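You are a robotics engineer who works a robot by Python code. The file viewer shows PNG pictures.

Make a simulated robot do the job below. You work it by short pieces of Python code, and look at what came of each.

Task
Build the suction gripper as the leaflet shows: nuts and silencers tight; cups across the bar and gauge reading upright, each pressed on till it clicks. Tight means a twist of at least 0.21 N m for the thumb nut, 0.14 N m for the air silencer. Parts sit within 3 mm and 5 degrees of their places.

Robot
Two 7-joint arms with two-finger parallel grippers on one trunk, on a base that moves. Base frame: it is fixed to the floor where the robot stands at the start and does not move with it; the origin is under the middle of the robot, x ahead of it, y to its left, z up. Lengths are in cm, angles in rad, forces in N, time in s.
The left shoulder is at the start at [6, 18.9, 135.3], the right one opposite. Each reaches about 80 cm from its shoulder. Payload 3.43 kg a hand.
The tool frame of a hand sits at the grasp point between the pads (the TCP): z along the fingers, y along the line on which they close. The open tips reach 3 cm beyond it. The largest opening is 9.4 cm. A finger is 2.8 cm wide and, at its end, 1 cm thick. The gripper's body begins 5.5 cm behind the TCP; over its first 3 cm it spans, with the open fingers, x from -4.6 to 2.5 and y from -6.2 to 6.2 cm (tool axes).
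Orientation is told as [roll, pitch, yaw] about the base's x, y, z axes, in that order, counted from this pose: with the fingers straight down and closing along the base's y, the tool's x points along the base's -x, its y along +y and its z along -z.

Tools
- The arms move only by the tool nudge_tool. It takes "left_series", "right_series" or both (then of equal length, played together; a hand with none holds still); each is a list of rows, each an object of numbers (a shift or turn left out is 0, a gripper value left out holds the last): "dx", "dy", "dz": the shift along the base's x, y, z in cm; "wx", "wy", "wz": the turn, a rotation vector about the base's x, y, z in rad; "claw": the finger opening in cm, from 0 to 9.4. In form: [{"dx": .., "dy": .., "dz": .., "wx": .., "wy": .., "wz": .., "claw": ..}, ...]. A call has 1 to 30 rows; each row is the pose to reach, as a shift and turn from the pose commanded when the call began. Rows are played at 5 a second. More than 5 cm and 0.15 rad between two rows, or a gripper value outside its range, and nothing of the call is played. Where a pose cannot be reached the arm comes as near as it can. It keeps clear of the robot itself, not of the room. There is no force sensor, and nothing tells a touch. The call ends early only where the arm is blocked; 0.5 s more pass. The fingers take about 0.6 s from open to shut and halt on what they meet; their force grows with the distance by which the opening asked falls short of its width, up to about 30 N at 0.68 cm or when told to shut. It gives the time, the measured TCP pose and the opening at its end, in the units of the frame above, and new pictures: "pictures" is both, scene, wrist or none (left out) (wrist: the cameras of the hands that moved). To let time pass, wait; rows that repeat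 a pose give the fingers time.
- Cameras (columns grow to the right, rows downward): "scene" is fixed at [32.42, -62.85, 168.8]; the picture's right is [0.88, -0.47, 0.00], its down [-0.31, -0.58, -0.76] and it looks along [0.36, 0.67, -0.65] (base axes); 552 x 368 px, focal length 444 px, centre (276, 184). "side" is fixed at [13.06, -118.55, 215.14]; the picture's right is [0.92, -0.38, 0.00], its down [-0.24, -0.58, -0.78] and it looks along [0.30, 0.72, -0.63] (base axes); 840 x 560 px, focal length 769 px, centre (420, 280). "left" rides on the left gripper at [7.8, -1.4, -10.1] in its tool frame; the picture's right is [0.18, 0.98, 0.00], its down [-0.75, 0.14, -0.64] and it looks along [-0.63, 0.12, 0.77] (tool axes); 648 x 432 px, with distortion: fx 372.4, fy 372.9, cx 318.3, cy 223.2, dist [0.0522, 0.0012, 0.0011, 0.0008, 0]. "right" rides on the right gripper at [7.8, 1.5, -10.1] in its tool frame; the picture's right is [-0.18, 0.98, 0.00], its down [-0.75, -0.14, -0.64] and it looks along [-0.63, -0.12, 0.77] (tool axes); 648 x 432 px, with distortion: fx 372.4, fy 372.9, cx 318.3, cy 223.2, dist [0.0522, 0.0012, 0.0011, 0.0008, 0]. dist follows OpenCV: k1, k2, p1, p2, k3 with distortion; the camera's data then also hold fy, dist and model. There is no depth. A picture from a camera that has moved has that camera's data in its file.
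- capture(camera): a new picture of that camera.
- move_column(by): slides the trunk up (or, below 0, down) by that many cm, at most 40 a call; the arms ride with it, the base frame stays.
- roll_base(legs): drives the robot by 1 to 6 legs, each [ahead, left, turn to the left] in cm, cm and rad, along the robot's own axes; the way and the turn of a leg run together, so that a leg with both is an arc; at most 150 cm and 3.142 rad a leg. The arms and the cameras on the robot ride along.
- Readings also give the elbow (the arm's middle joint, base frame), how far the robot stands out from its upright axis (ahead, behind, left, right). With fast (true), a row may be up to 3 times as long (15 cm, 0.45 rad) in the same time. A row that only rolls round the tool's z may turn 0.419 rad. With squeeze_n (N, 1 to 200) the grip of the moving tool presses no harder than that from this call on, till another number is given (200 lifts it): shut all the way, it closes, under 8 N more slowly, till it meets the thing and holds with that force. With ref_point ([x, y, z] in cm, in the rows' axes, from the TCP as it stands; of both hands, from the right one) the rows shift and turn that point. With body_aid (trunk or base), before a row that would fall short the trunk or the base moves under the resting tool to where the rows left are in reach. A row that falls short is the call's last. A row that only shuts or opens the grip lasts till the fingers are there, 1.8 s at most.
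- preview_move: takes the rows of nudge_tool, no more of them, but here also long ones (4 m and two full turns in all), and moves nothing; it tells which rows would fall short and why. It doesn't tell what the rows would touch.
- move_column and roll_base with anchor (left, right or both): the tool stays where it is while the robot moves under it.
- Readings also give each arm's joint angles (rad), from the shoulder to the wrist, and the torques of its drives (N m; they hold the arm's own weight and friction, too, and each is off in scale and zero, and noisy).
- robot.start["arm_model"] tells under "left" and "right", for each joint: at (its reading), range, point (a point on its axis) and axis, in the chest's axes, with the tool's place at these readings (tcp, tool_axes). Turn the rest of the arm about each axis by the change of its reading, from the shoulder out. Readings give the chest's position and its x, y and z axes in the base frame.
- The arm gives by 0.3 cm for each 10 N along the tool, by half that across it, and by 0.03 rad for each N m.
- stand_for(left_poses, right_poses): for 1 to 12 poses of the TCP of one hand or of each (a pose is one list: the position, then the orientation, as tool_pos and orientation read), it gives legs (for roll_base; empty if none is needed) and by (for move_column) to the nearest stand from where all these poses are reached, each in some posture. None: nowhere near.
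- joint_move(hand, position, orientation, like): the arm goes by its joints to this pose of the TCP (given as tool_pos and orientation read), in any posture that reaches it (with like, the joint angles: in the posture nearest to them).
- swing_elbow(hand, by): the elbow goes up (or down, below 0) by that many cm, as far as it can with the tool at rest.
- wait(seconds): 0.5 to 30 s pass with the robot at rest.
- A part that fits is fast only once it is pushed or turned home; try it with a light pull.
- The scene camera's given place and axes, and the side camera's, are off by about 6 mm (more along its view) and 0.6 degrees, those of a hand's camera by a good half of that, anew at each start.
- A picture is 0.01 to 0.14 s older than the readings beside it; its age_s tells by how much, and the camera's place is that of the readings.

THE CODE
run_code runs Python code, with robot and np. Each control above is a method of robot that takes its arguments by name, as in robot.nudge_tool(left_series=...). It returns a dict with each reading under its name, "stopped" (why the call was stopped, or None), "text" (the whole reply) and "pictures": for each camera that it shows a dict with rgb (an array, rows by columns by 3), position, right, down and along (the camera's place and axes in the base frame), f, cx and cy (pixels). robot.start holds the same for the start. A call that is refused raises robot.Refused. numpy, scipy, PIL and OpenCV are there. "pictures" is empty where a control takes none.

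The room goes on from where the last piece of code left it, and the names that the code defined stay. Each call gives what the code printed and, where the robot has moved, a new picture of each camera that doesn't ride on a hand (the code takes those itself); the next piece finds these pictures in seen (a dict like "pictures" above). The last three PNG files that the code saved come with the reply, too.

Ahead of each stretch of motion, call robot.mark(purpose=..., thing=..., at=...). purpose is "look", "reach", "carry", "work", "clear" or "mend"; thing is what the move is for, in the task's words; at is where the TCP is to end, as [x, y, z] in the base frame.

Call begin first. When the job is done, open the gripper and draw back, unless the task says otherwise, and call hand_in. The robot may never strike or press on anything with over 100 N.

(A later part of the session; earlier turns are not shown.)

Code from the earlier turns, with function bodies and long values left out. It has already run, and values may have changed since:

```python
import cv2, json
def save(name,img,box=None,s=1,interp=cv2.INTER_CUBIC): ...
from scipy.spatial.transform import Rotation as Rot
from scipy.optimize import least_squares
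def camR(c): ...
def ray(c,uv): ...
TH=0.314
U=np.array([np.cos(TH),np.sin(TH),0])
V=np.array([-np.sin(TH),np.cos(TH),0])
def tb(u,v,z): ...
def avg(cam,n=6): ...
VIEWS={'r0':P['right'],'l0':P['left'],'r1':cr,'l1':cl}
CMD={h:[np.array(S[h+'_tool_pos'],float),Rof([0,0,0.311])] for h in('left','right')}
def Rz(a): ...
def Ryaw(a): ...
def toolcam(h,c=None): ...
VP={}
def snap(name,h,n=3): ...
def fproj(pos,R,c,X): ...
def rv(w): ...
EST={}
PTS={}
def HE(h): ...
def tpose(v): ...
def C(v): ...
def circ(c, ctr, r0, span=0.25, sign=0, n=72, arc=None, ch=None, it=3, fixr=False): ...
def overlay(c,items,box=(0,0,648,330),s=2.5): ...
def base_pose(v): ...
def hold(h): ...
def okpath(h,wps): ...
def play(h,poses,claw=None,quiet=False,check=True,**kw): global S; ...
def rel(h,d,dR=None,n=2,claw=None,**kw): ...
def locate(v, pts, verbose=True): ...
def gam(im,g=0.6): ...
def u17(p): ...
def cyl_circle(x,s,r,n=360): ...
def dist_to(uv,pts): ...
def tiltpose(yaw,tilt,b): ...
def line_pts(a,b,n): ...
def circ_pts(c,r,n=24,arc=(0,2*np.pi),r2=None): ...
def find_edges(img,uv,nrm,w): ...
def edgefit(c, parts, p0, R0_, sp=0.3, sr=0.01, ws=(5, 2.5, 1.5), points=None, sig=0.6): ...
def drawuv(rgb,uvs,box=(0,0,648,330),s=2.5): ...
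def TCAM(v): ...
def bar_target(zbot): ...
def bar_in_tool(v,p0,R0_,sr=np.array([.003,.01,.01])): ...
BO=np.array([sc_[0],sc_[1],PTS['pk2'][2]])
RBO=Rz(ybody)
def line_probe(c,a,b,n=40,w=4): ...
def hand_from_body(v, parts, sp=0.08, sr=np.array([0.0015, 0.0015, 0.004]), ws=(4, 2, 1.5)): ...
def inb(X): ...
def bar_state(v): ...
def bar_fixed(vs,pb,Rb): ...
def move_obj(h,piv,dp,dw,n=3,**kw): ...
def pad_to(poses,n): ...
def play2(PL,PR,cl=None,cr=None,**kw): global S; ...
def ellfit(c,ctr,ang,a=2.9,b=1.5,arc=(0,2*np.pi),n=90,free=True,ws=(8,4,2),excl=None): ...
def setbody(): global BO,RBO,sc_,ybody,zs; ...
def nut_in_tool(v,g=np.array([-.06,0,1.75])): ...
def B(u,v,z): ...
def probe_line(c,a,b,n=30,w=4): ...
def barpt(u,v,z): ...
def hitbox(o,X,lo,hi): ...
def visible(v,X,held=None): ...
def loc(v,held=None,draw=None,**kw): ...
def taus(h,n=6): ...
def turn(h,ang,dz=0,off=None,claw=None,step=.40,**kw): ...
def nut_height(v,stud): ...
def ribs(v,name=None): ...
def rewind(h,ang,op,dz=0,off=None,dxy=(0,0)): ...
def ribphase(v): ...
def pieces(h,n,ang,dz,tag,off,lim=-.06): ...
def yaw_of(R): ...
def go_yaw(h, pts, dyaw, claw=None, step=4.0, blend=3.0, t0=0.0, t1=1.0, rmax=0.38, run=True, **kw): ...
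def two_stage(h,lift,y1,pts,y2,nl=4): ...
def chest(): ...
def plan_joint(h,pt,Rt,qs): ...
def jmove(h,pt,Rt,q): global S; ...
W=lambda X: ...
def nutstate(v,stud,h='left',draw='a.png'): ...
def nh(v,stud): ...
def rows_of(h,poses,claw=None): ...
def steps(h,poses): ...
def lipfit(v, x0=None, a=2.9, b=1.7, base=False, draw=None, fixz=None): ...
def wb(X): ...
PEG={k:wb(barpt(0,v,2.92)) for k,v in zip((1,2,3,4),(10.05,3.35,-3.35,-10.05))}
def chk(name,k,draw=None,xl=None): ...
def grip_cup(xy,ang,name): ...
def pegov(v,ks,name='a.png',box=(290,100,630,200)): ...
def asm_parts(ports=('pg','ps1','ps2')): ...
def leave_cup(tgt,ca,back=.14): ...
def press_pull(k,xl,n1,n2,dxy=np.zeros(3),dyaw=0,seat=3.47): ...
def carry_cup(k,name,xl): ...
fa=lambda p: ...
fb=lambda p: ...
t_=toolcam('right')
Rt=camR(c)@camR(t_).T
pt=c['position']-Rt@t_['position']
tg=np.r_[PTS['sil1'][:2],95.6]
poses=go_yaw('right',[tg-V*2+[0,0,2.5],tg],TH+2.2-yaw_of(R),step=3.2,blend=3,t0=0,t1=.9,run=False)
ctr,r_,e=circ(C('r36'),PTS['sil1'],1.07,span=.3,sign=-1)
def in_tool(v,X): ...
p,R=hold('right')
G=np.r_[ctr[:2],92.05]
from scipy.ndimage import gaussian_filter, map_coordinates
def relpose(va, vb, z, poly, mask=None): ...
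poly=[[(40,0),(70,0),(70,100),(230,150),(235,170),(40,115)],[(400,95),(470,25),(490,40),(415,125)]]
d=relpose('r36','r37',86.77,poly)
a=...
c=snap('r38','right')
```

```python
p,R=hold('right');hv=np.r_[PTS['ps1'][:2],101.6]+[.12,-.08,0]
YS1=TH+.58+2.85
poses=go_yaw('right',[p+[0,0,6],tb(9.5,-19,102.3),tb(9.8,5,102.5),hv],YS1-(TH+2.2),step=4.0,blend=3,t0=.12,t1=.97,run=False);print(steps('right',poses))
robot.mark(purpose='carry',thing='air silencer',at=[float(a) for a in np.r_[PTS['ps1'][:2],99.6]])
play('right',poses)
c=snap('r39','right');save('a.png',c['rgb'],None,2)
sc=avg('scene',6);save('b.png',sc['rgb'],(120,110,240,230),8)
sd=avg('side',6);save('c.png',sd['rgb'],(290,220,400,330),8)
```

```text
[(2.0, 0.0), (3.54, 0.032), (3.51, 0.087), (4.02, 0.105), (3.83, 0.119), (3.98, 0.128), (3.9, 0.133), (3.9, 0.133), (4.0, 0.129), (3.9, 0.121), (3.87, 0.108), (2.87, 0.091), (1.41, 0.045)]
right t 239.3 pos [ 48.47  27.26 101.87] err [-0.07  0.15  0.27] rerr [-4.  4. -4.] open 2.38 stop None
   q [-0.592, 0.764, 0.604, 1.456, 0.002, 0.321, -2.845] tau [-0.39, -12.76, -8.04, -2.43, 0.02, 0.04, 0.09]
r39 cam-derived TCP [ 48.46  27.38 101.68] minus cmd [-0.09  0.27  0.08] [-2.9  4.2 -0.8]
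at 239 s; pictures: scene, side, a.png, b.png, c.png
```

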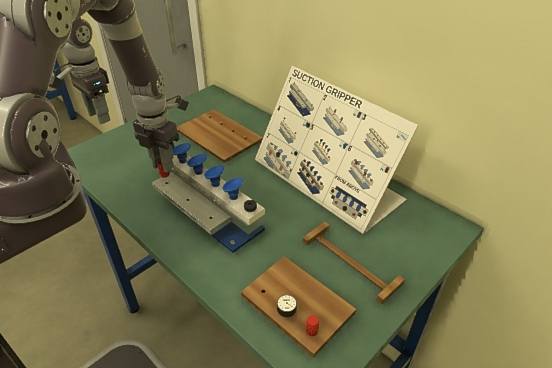

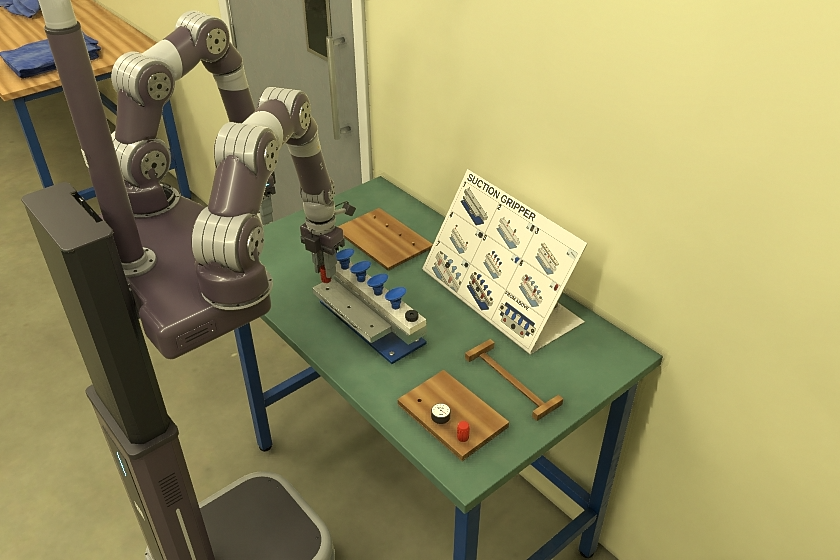

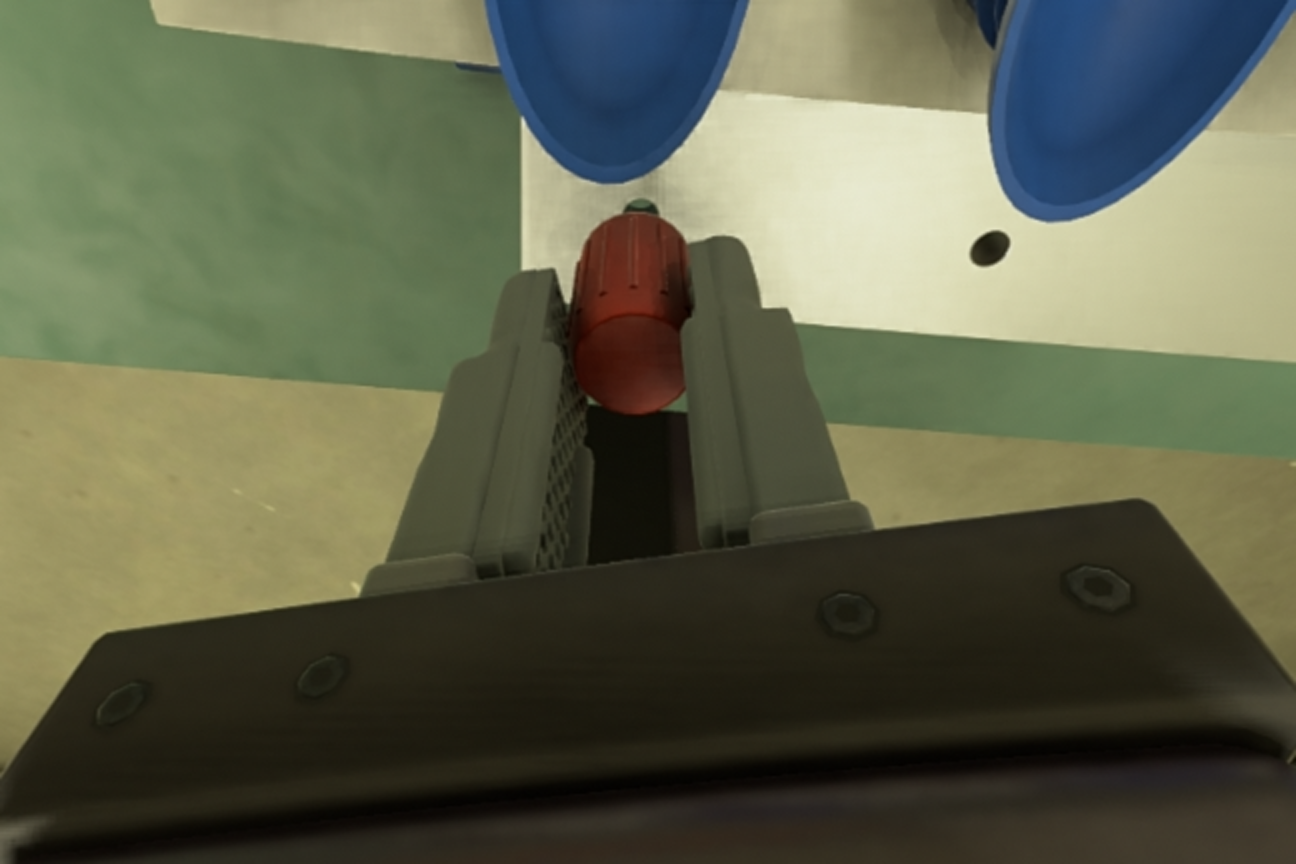

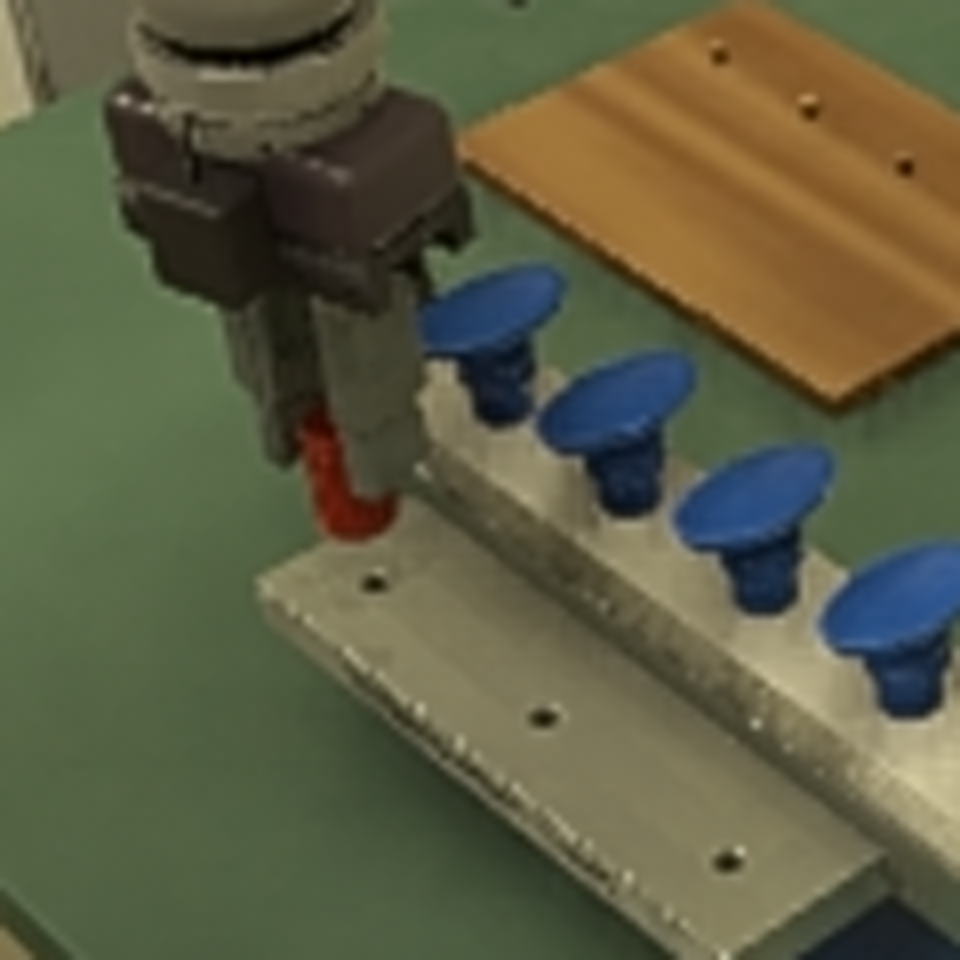

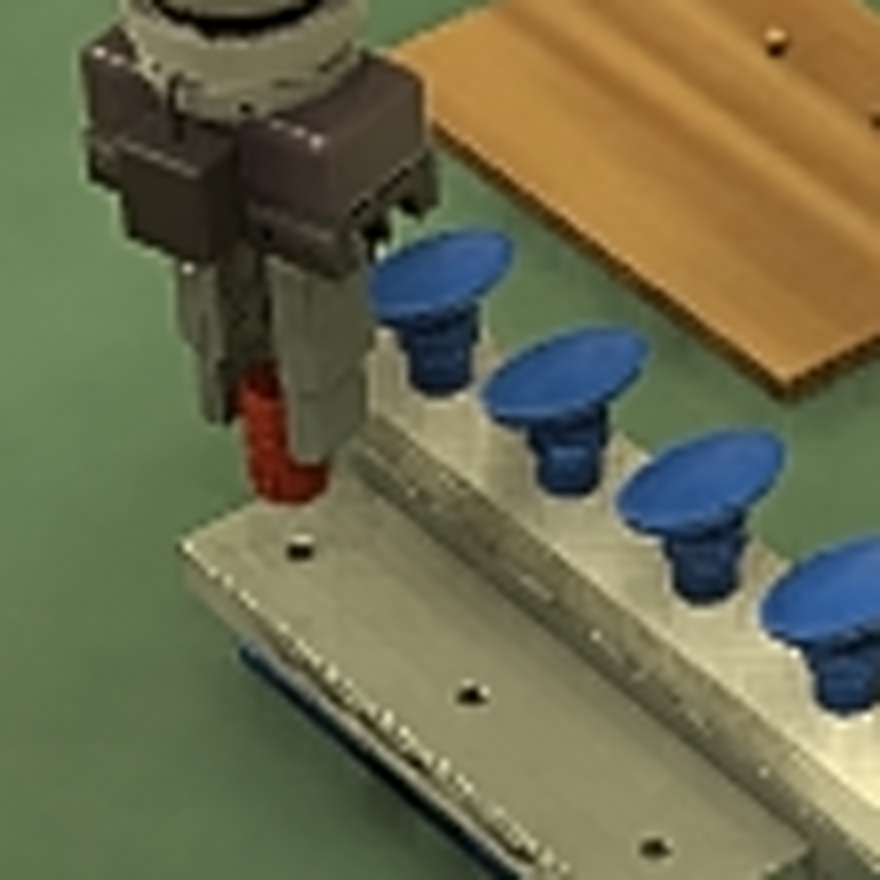

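```python
VP['r39']['cmd']=None
SB=([-1.4,-1.4,1.1],[1.4,1.4,5.5])
ph,Rh=loc('r39',SB,'a.png',sp=.2)
print('hand-port',inb(ph)-inb(PTS['ps1']),Rh[:,2],'hand-cmd',ph-CMD['right'][0])
def cylpts(x,zt,r,th): return np.array([x[0],x[1],0])+(np.stack([r*np.cos(th),r*np.sin(th),0*th],1))@rv([x[2],x[3],0]).T+rv([x[2],x[3],0])@np.array([0,0,zt-1.25])+[0,0,1.25]
def silfit(v,z0=1.25,draw=None):
    t=TCAM(v);tR=camR(t)
    red=t['rgb'].astype(np.float32);red=np.clip((red[...,0]-red[...,1])/(red.sum(2)+30)*500+60,0,255);red=np.dstack([red]*3)
    pj=lambda X:fproj(t['position'],tR,t,X);out=[];UV=[]
    for zt,r,arc,img in((z0,1.025,(-1.2,1.2),t['rgb']),(z0+.1,1.12,(2.2,4.1),red),(z0+4.0,1.15,(-1.1,1.1),red)):
        th=np.linspace(*arc,40);x=np.zeros(2);P=lambda x,th:np.stack([x[0]+r*np.cos(th),x[1]+r*np.sin(th),zt+0*th],1)
        for w in(4,2):
            uv=pj(P(x,th));d=pj(P(x,th+.01))-uv;d/=np.linalg.norm(d,axis=1)[:,None];nrm=np.stack([-d[:,1],d[:,0]],1)
            E,ok=find_edges(img,uv,nrm,w);x=least_squares(lambda y:((pj(P(y,th[ok]))-E[ok])*nrm[ok]).sum(1),x,loss='cauchy',f_scale=.5).x
        out.append(x);UV.append(pj(P(x,th)))
    print(' sil',v,np.round(np.ravel(out),3))
    if draw: save(draw,drawuv(t['rgb'],UV,box=(260,80,380,220),s=7))
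    return np.array(out)
s37=silfit('r37');s38=silfit('r38');s39=silfit('r39',draw='b.png')
save('c.png',np.hstack([cv2.resize(sc['rgb'][168:188,155:177],None,fx=25,fy=25,interpolation=cv2.INTER_CUBIC),cv2.resize(sd['rgb'][273:293,316:338],None,fx=25,fy=25,interpolation=cv2.INTER_CUBIC)]))
```

```text
hand fit n 149 / 149 med 0.18 d [-0.08  0.05 -0.06] [-2.2  0.7  2.4] sd [0.01 0.01 0.02] [1.1 1.  0.6]
hand-port [0.02 0.18 7.96] [-0.   -0.01 -1.  ] hand-cmd [-0.16  0.26  0.12]
 sil r37 [-0.    0.06 -0.04  0.04  0.07  0.07]
 sil r38 [ 0.03  0.01 -0.    0.    0.1   0.04]
 sil r39 [ 0.1  -0.01 -0.05 -0.06  0.08  0.03]
at 239 s; pictures: a.png, b.png, c.png
```

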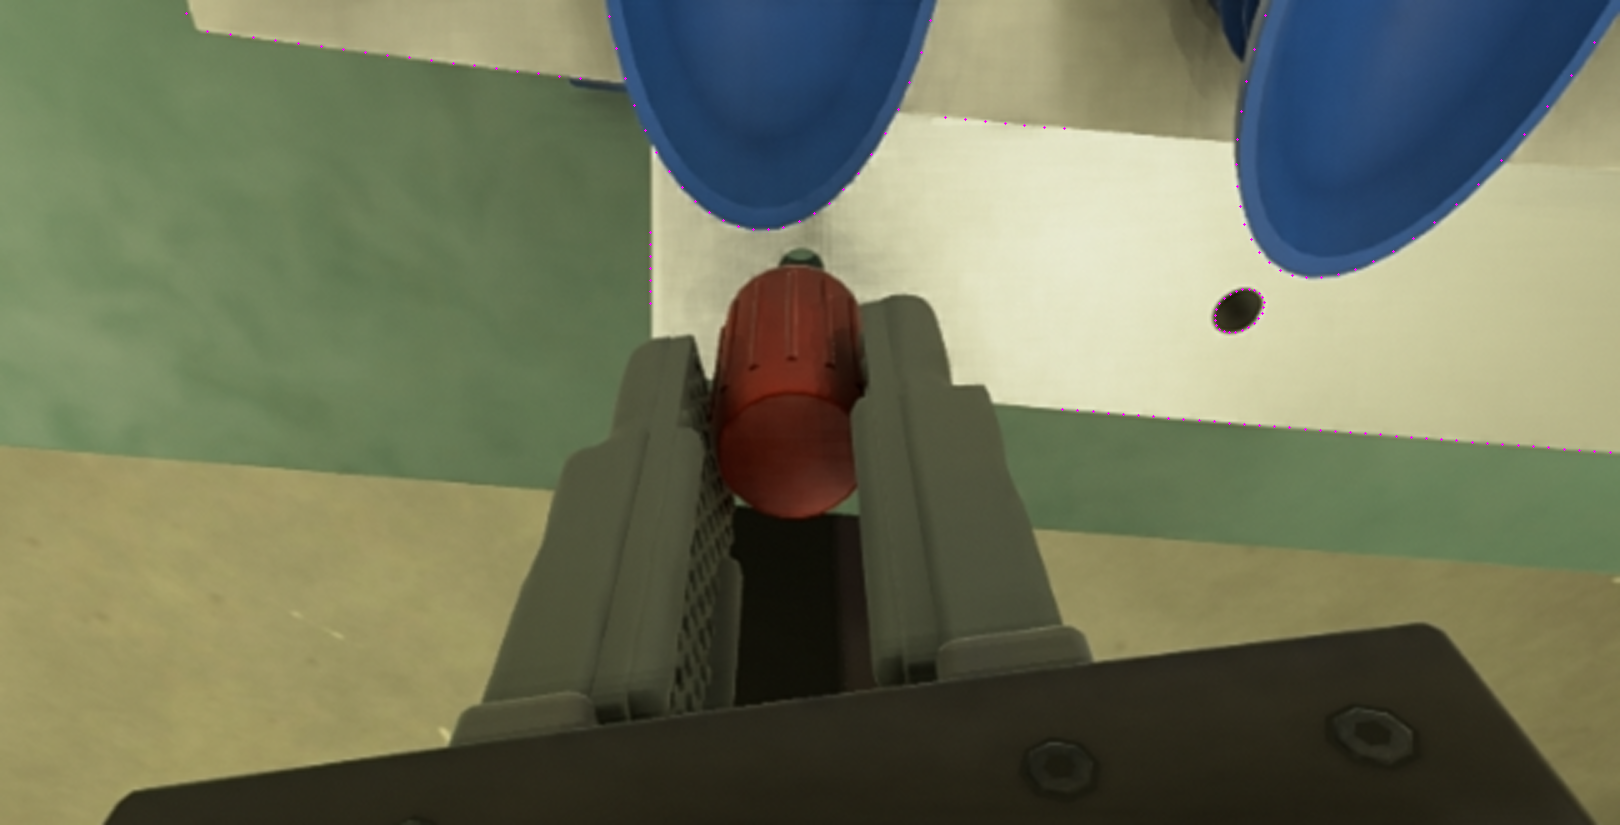

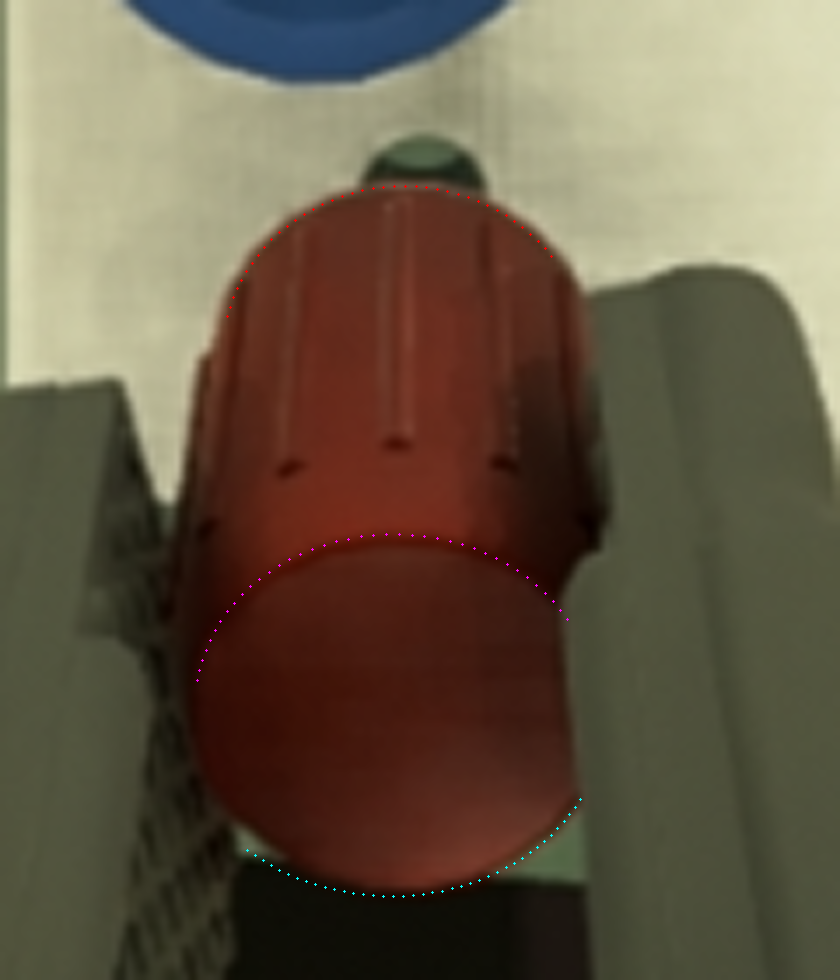

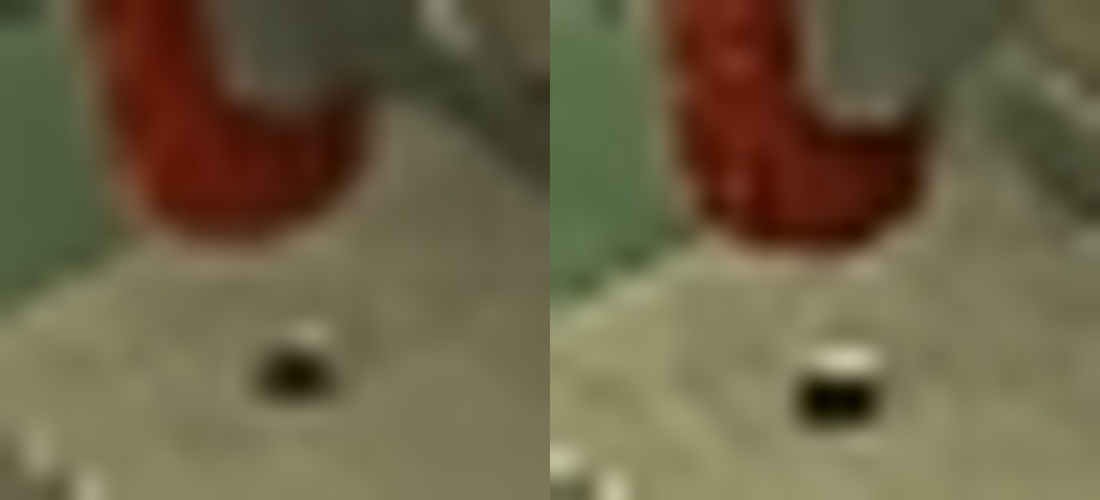

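```python
def schk(name,pk,tip=(0.02,0,6.0),draw=None):
    c=snap(name,'right');VP[name]['cmd']=None
    ph,Rh=loc(name,SB,draw,sp=.2);s=silfit(name,draw='b.png')
    e=ph+Rh@np.array(tip)-PTS[pk]
    print('  tip-port (body)',np.round(RBO.T@e,3),'hand-port',np.round(RBO.T@(ph-PTS[pk]),3),'hand-cmd',np.round(RBO.T@(ph-CMD['right'][0]),3),'tilt',np.round(Rh[:2,2]*1000))
    return ph,Rh,e
e=ph+Rh@np.array([.02,0,6.])-PTS['ps1'];print(e)
p,R=hold('right');d=-e*[1,1,0]*.8
play('right',[(p+d+[0,0,-.7],R),(p+d+[0,0,-1.25],R),(p+d+[0,0,-1.5],R)])
ph,Rh,e=schk('r40','ps1',draw='a.png')
```

```text
[-0.05  0.16  1.96]
right t 241.0 pos [ 48.46  27.01 100.19] err [-0.12  0.03  0.09] rerr [-4.  4. -4.] open 2.38 stop None
   q [-0.586, 0.803, 0.614, 1.435, 0.002, 0.291, -2.85] tau [-0.15, -13.3, -7.76, -2.06, -0.01, 0.06, 0.05]
r40 cam-derived TCP [ 48.39  26.98 100.23] minus cmd [-0.19  0.    0.13] [-2.4  3.7 -1.8]
  hand fit n 134 / 134 med 0.22 d [-0.09  0.01 -0.08] [-3.2  1.6  2.4] sd [0.01 0.01 0.02] [1.2 1.1 0.6]
 sil r40 [ 0.1  -0.    0.01  0.02  0.08  0.04]
  tip-port (body) [-0.16 -0.16  0.38] hand-port [-0.14 -0.14  6.38] hand-cmd [-0.23  0.1   0.03] tilt [-5. -6.]
at 241 s; pictures: scene, side, a.png, b.png
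```

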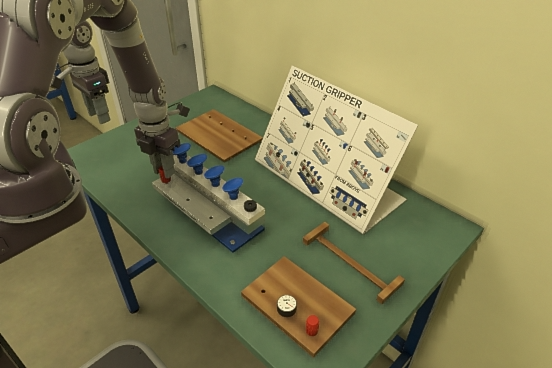

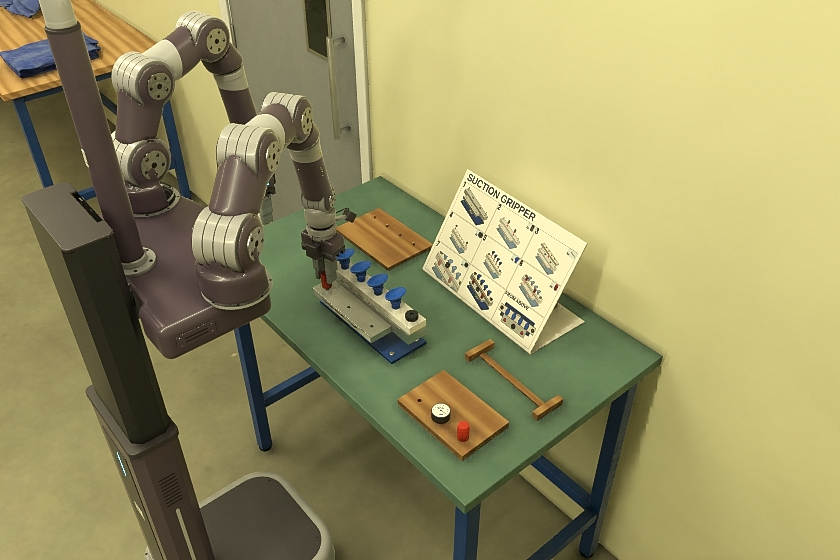

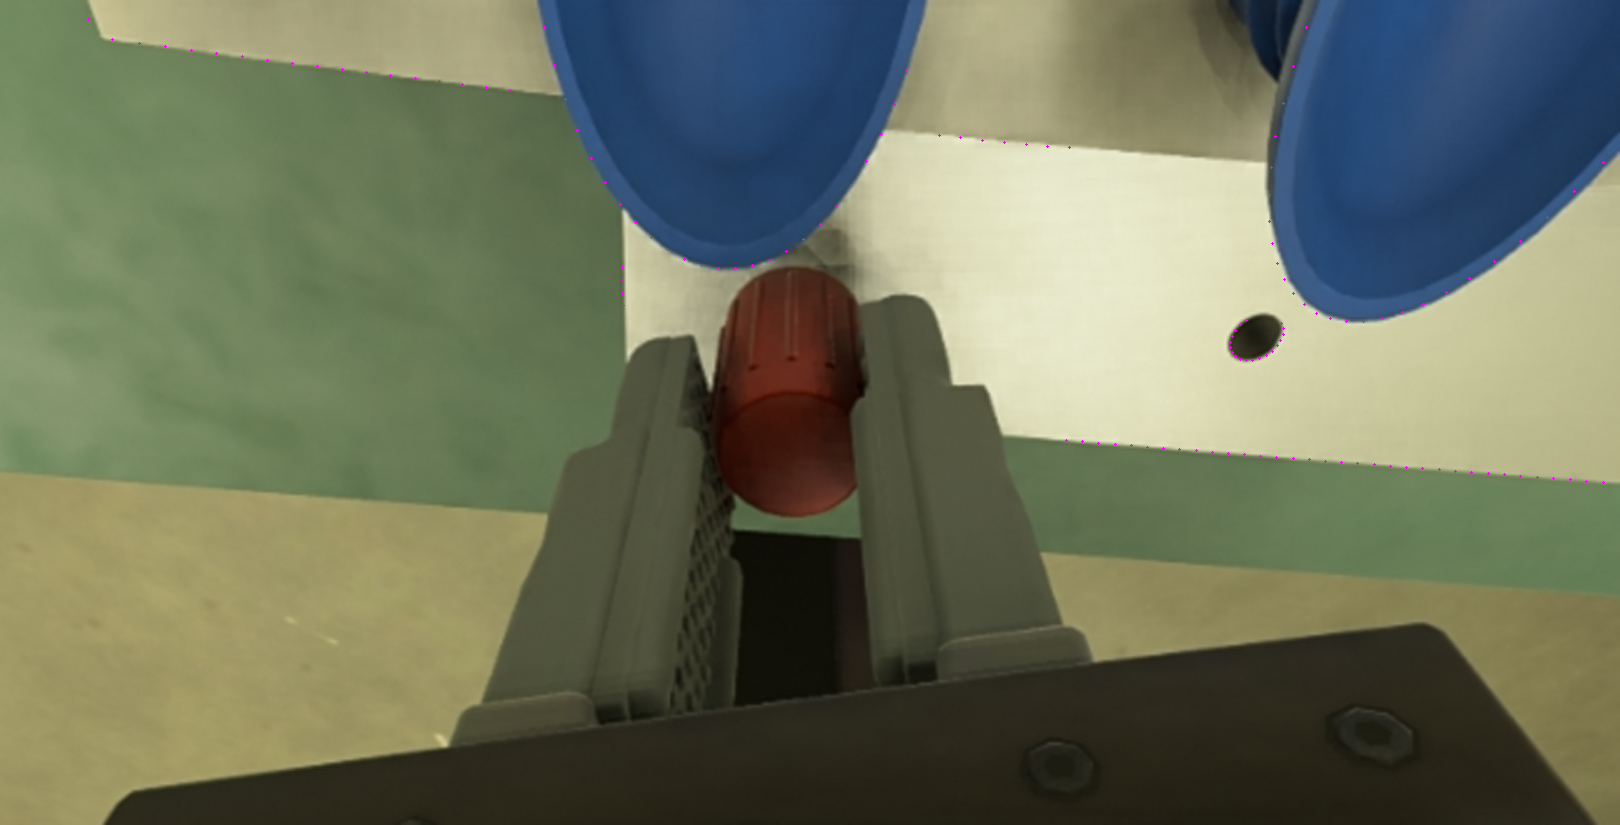

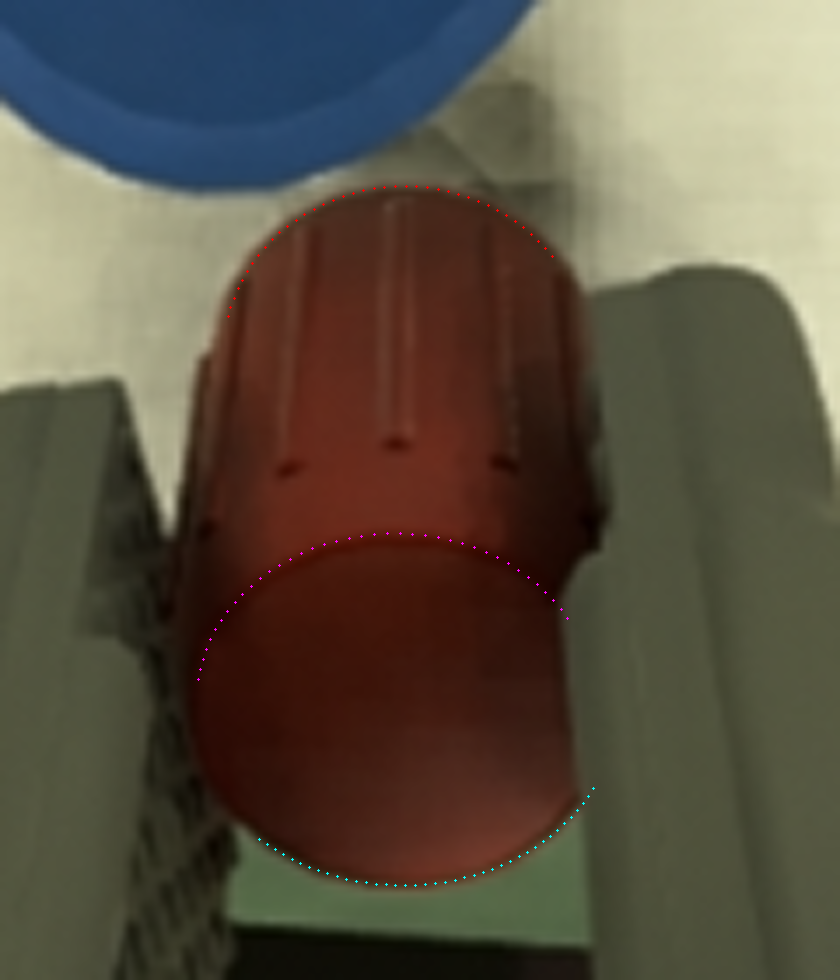

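```python
p,R=hold('right');d=-e*[1,1,0]*.9
play('right',[(p+d+[0,0,-.1],R),(p+d+[0,0,-.35],R)])
ph,Rh,e=schk('r41','ps1')
```

```text
right t 241.7 pos [48.52 27.12 99.81] err [-0.16 -0.05  0.06] rerr [-5.  5. -4.] open 2.38 stop None
   q [-0.585, 0.82, 0.611, 1.419, 0.003, 0.293, -2.852] tau [0.12, -13.71, -7.31, -2.04, -0.05, -0.06, 0.11]
r41 cam-derived TCP [48.62 27.22 99.82] minus cmd [-0.06  0.05  0.07] [-1.4  3.3 -2.1]
  hand fit n 126 / 127 med 0.17 d [-0.07 -0.03 -0.13] [-4.5  1.5  2.6] sd [0.01 0.01 0.01] [1.5 1.2 0.8]
 sil r41 [0.1  0.   0.01 0.02 0.03 0.1 ]
  tip-port (body) [ 0.03 -0.1  -0.07] hand-port [ 0.06 -0.07  5.93] hand-cmd [-0.18  0.03 -0.06] tilt [-6. -8.]
at 242 s; pictures: scene, side, b.png
```

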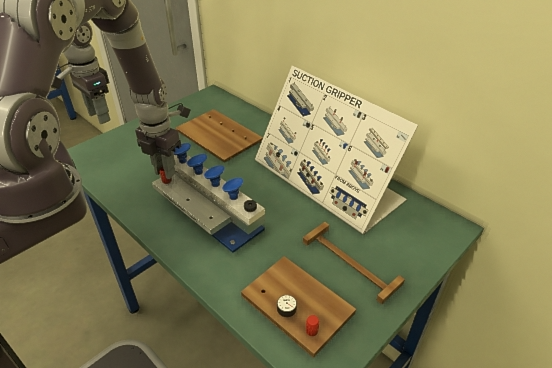

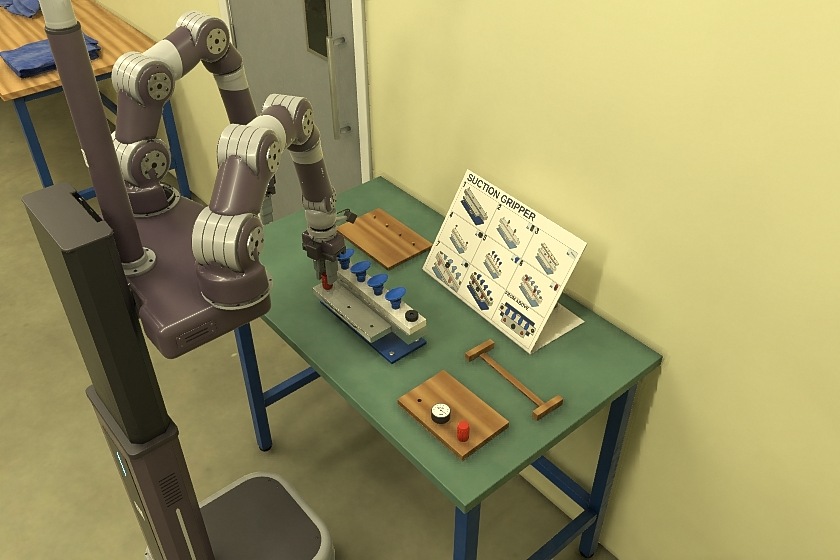

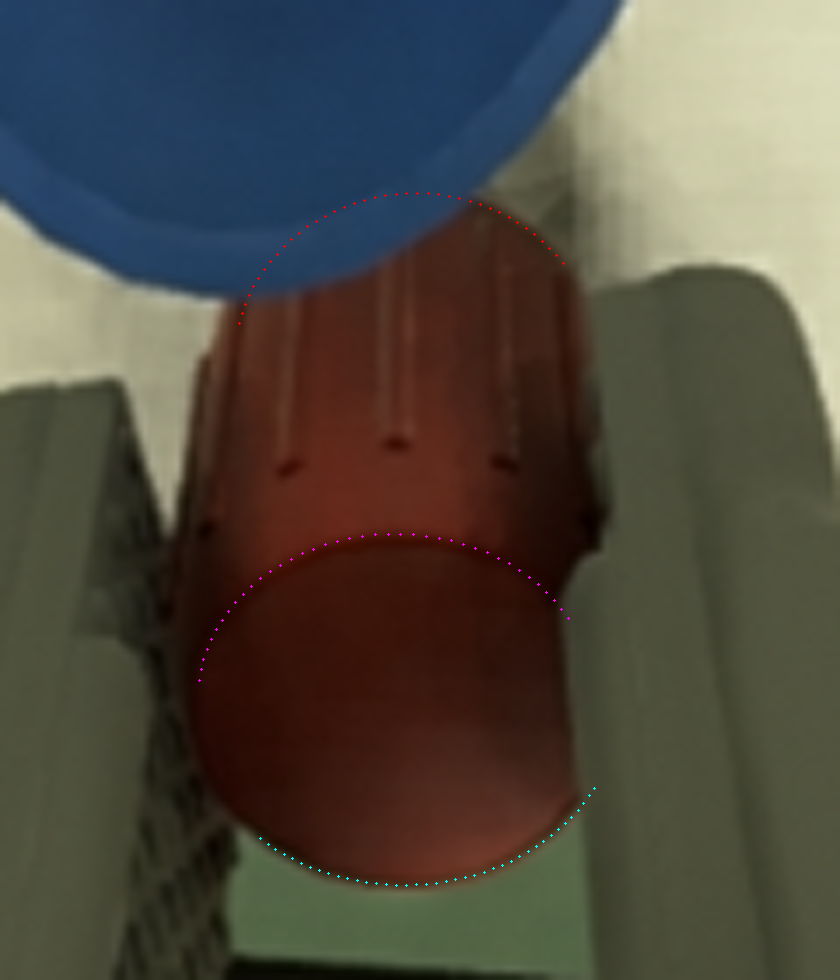

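```python
p,R=hold('right');d=-.03*U+.05*V;dR=rv([.0045,-.0045,0])
play('right',[(p+d+[0,0,-.15],dR@R),(p+d+[0,0,-.38],dR@R)])
ph,Rh,e=schk('r42','ps1')
```

```text
right t 242.4 pos [48.51 27.35 99.63] err [-0.12  0.14  0.26] rerr [-3.  4. -1.] open 2.38 stop None
   q [-0.585, 0.824, 0.614, 1.417, 0.009, 0.281, -2.857] tau [0.59, -12.15, -7.91, -2.98, -0.02, -0.33, 0.03]
r42 cam-derived TCP [48.42 27.1  99.7 ] minus cmd [-0.21 -0.11  0.33] [-1.7  4.  -1.7]
  hand fit n 127 / 127 med 0.17 d [-0.03 -0.02 -0.14] [-2.7  2.7  0.8] sd [0.01 0.01 0.01] [1.3 1.2 0.7]
 sil r42 [0.1  0.01 0.01 0.02 0.03 0.06]
  tip-port (body) [ 0.02  0.02 -0.23] hand-port [0.01 0.01 5.76] hand-cmd [-0.19  0.06  0.15] tilt [-2. -1.]
at 242 s; pictures: scene, side, b.png
```

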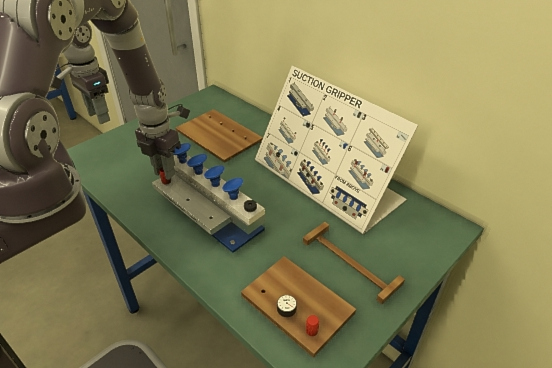

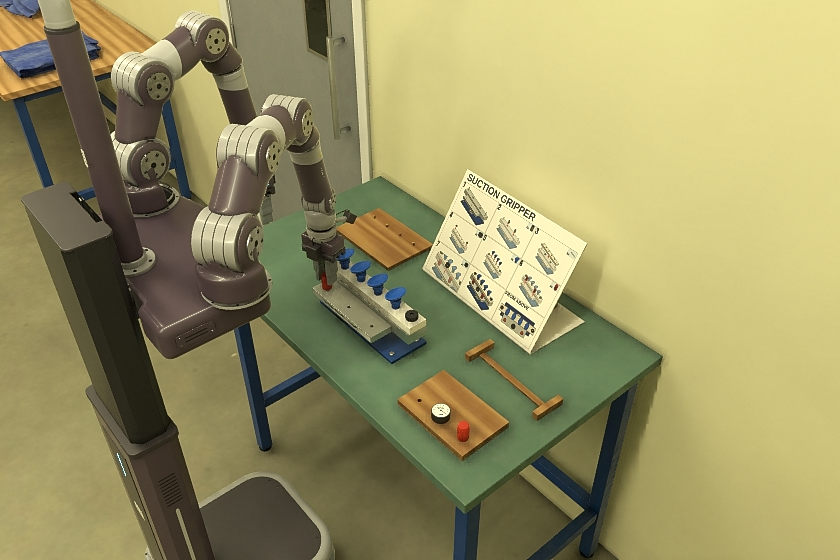

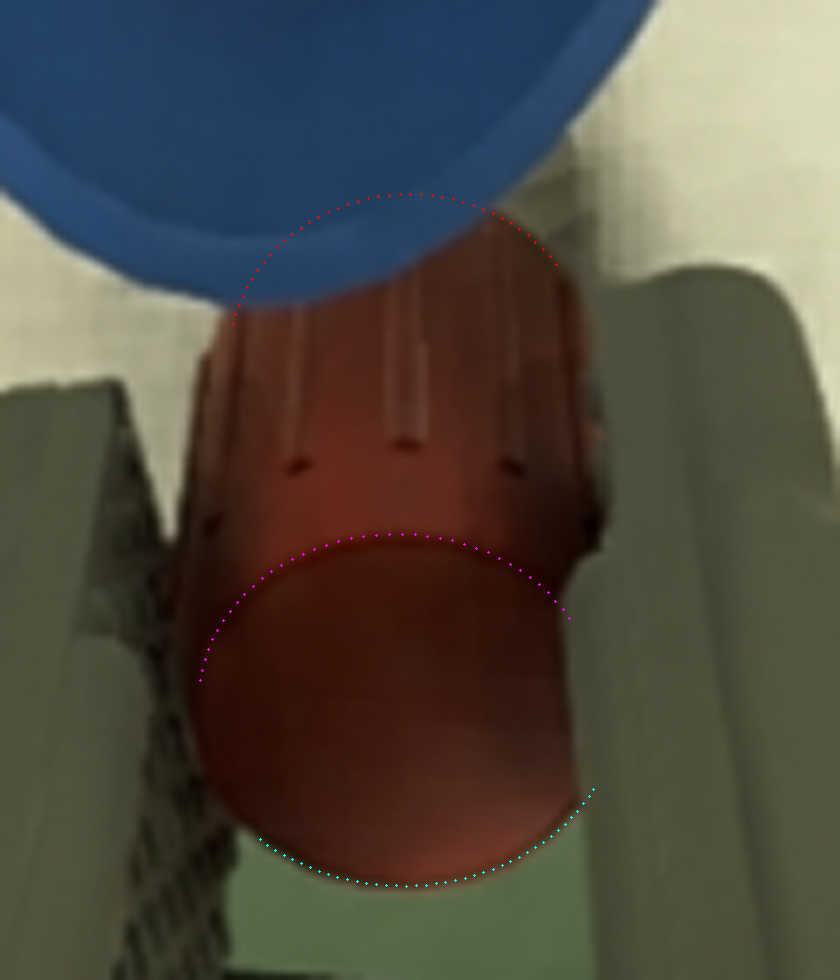

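```python
robot.mark(purpose='work',thing='air silencer',at=[float(a) for a in np.r_[PTS['ps1'][:2],99.3]])
turn('right',-5.7,dz=-.08,squeeze_n=14)
ph,Rh,e=schk('r43','ps1',draw='a.png')
```

```text
right t 245.9 pos [48.32 27.25 99.42] err [-0.31  0.04  0.13] rerr [4. 7. 4.] open 2.38 stop None
   q [-0.585, 0.817, 0.639, 1.398, 0.017, 0.283, 2.829] tau [1.12, -12.04, -7.46, -2.57, -0.17, -0.46, 0.0]
r43 cam-derived TCP [48.48 27.18 99.49] minus cmd [-0.15 -0.03  0.2 ] [1.5 3.3 2.3]
  hand fit n 92 / 92 med 0.14 d [-0.01 -0.02 -0.12] [-4.5 -0.   4. ] sd [0.01 0.01 0.02] [1.3 1.2 1.3]
 sil r43 [ 0.09  0.01  0.02 -0.01  0.05  0.02]
  tip-port (body) [-0.01  0.05 -0.42] hand-port [-0.02  0.02  5.58] hand-cmd [-0.23  0.06  0.04] tilt [-0.  3.]
at 246 s; pictures: scene, side, a.png, b.png
```

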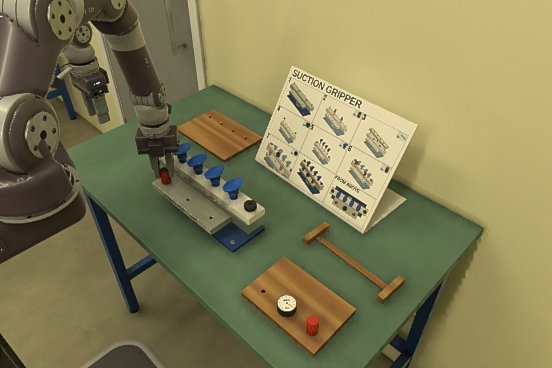

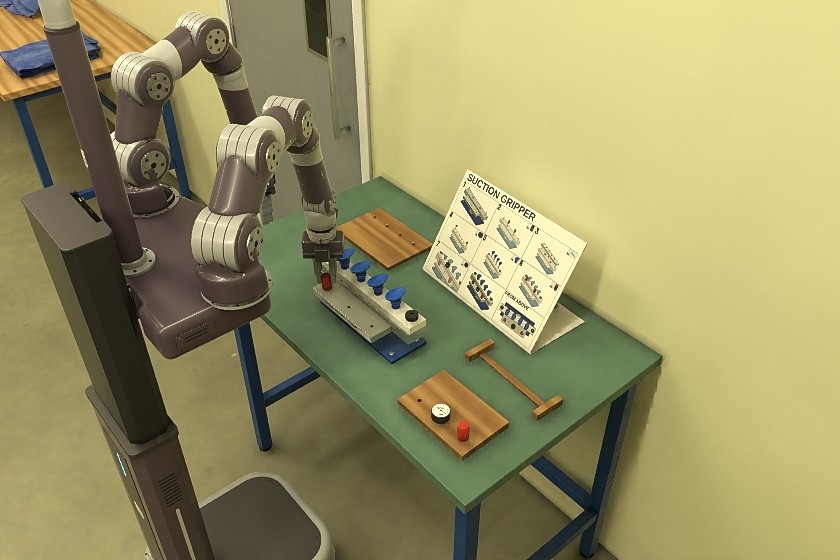

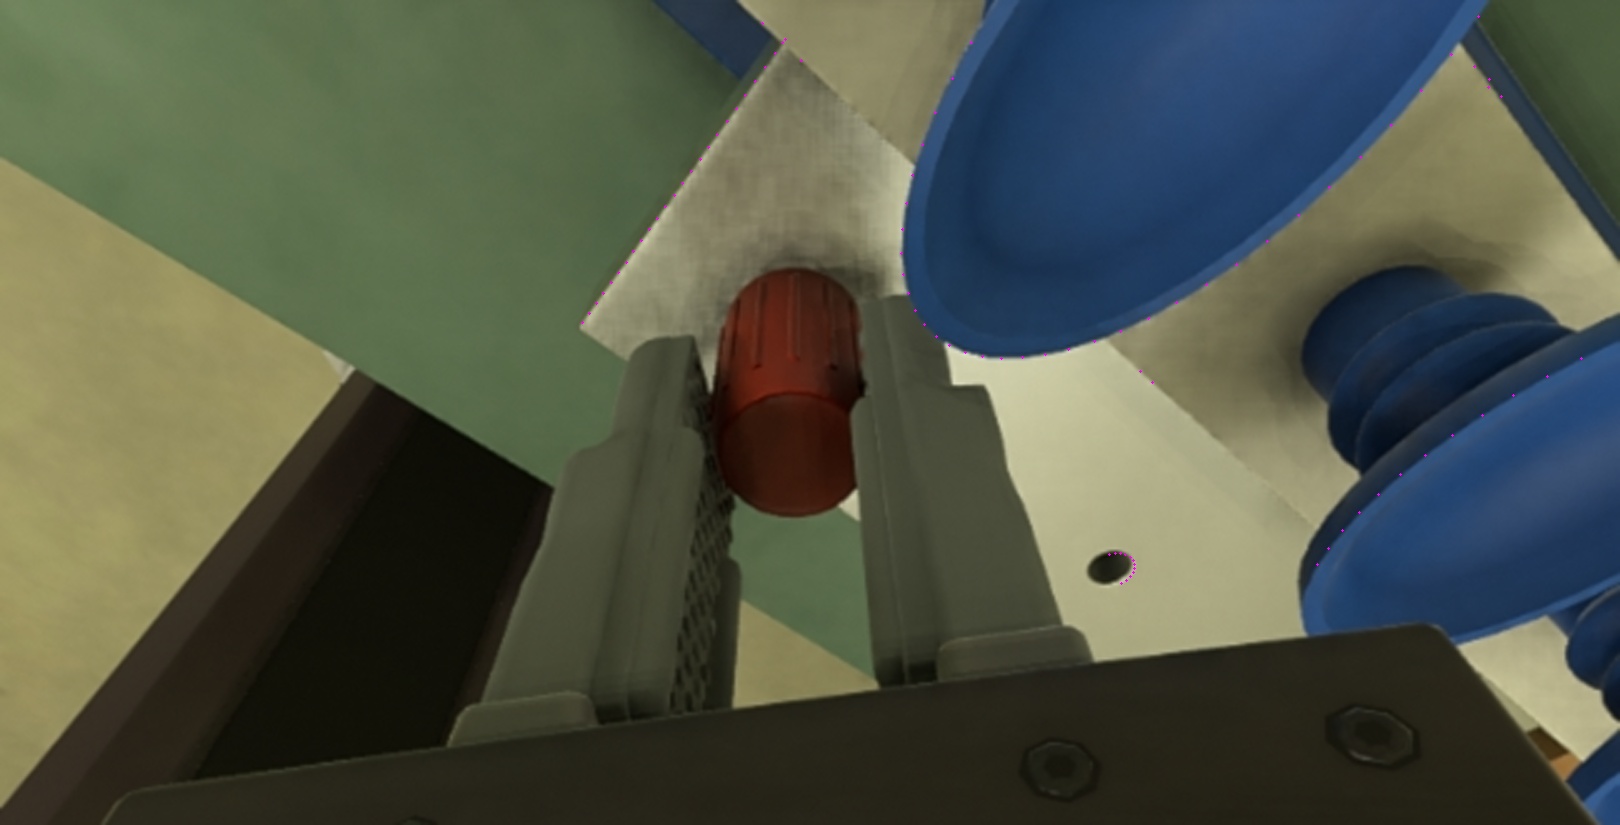

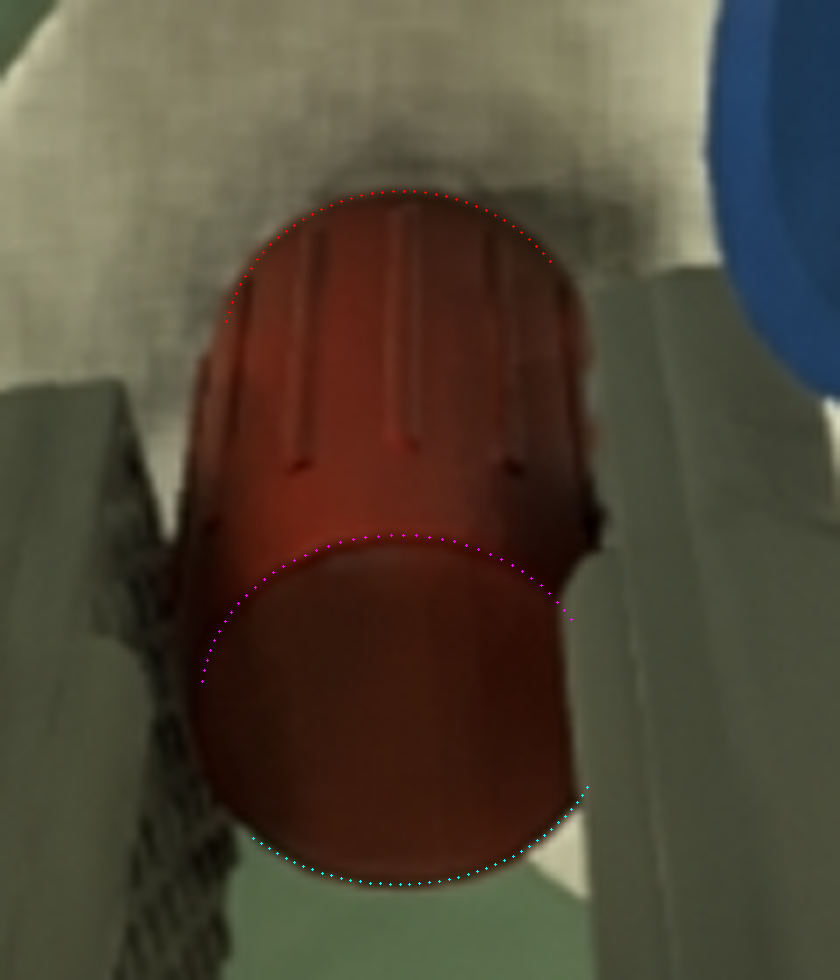

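```python
_th=np.linspace(0,2*np.pi,240,endpoint=False)
def cup_cloud():
    L=[]
    for k in(1,2,3,4):
        q=inb(PEG[k])
        for dz,a,b in((4.05,2.92,1.72),(3.8,2.92,1.72),(3.3,2.4,1.5),(2.8,1.8,1.3),(2,1.35,1.35)):
            L.append(np.stack([q[0]+a*np.cos(_th),q[1]+b*np.sin(_th),0*_th+1.8+dz],1))
    return np.vstack(L)@RBO.T+BO
CLOUD=cup_cloud()
def clearance(p,R,o):
    X=(CLOUD-p)@R;X[:,1]=np.abs(X[:,1]);best=9
    for lo,hi in(([-1.42,o/2,0],[1.42,o/2+1.1,3]),([-1.42,o/2,-5.5],[1.42,o/2+1.55,0.05]),([-4.6,0,-9],[2.5,6.2,-5.5])):
        best=min(best,np.linalg.norm(np.maximum(0,np.maximum(np.array(lo)-X,X-np.array(hi))),axis=1).min())
    return best
def path_clear(h,poses,claw,offs,o0):
    P=[hold(h)]+list(poses);cl=[o0]+(list(claw) if hasattr(claw,'__len__') else [claw]*len(poses));out=[]
    for i in range(len(poses)):
        w=Rot.from_matrix(P[i+1][1]@P[i][1].T).as_rotvec()
        out.append(round(min(clearance(P[i][0]+(P[i+1][0]-P[i][0])*s+offs,rv(w*s)@P[i][1],max(cl[i],cl[i+1])) for s in(.25,.5,.75,1)),2))
    return out
def lifted_rewind(ang,zup,zend,dxy=np.zeros(3),op=3.1):
    p,R=hold('right');q=p+dxy;n=int(np.ceil(abs(ang)/.41+.8));w=np.ones(n);w[0]=.6;w[-1]=.6;t=np.cumsum(w)/w.sum()
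    at=lambda z:np.r_[q[:2],z]
    P=[(p,R),(at(p[2]+.35*(zup-p[2])),R),(at(zup),R)]+[(at(zup),R@Rz(-ang*s)) for s in t]
    Re=P[-1][1];P+=[(at(zup+.65*(zend-zup)),Re),(at(zend),Re)]
    return P
offs=ph-CMD['right'][0];offs[2]=-.03
P=lifted_rewind(5.7,101.05,99.8,-.03*U)
print(path_clear('right',P,3.1,offs+.04*U,2.4))
p,R=hold('right');P0=[(p,R@Rz(-a)) for a in np.linspace(0,5.7,15)]
print(path_clear('right',P0,3.0,offs,2.4),path_clear('right',P0,2.4,offs,2.4))
```

```text
[np.float64(1.07), np.float64(1.07), np.float64(1.08), np.float64(0.43), np.float64(0.19), np.float64(0.37), np.float64(0.18), np.float64(0.39), np.float64(1.45), np.float64(2.1), np.float64(1.33), np.float64(0.3), np.float64(0.18), np.float64(0.34), np.float64(0.18), np.float64(0.55), np.float64(1.6), np.float64(2.24), np.float64(2.28), np.float64(2.28)]
[np.float64(1.09), np.float64(0.18), np.float64(0.16), np.float64(0.25), np.float64(0.16), np.float64(0.88), np.float64(1.84), np.float64(1.79), np.float64(0.76), np.float64(0.17), np.float64(0.29), np.float64(0.16), np.float64(0.21), np.float64(1.21), np.float64(2.02)] [np.float64(1.11), np.float64(0.43), np.float64(0.45), np.float64(0.55), np.float64(0.43), np.float64(0.91), np.float64(1.84), np.float64(1.79), np.float64(0.83), np.float64(0.43), np.float64(0.59), np.float64(0.44), np.float64(0.44), np.float64(1.21), np.float64(1.99)]
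at 246 s; pictures: none, as the robot has not moved
```

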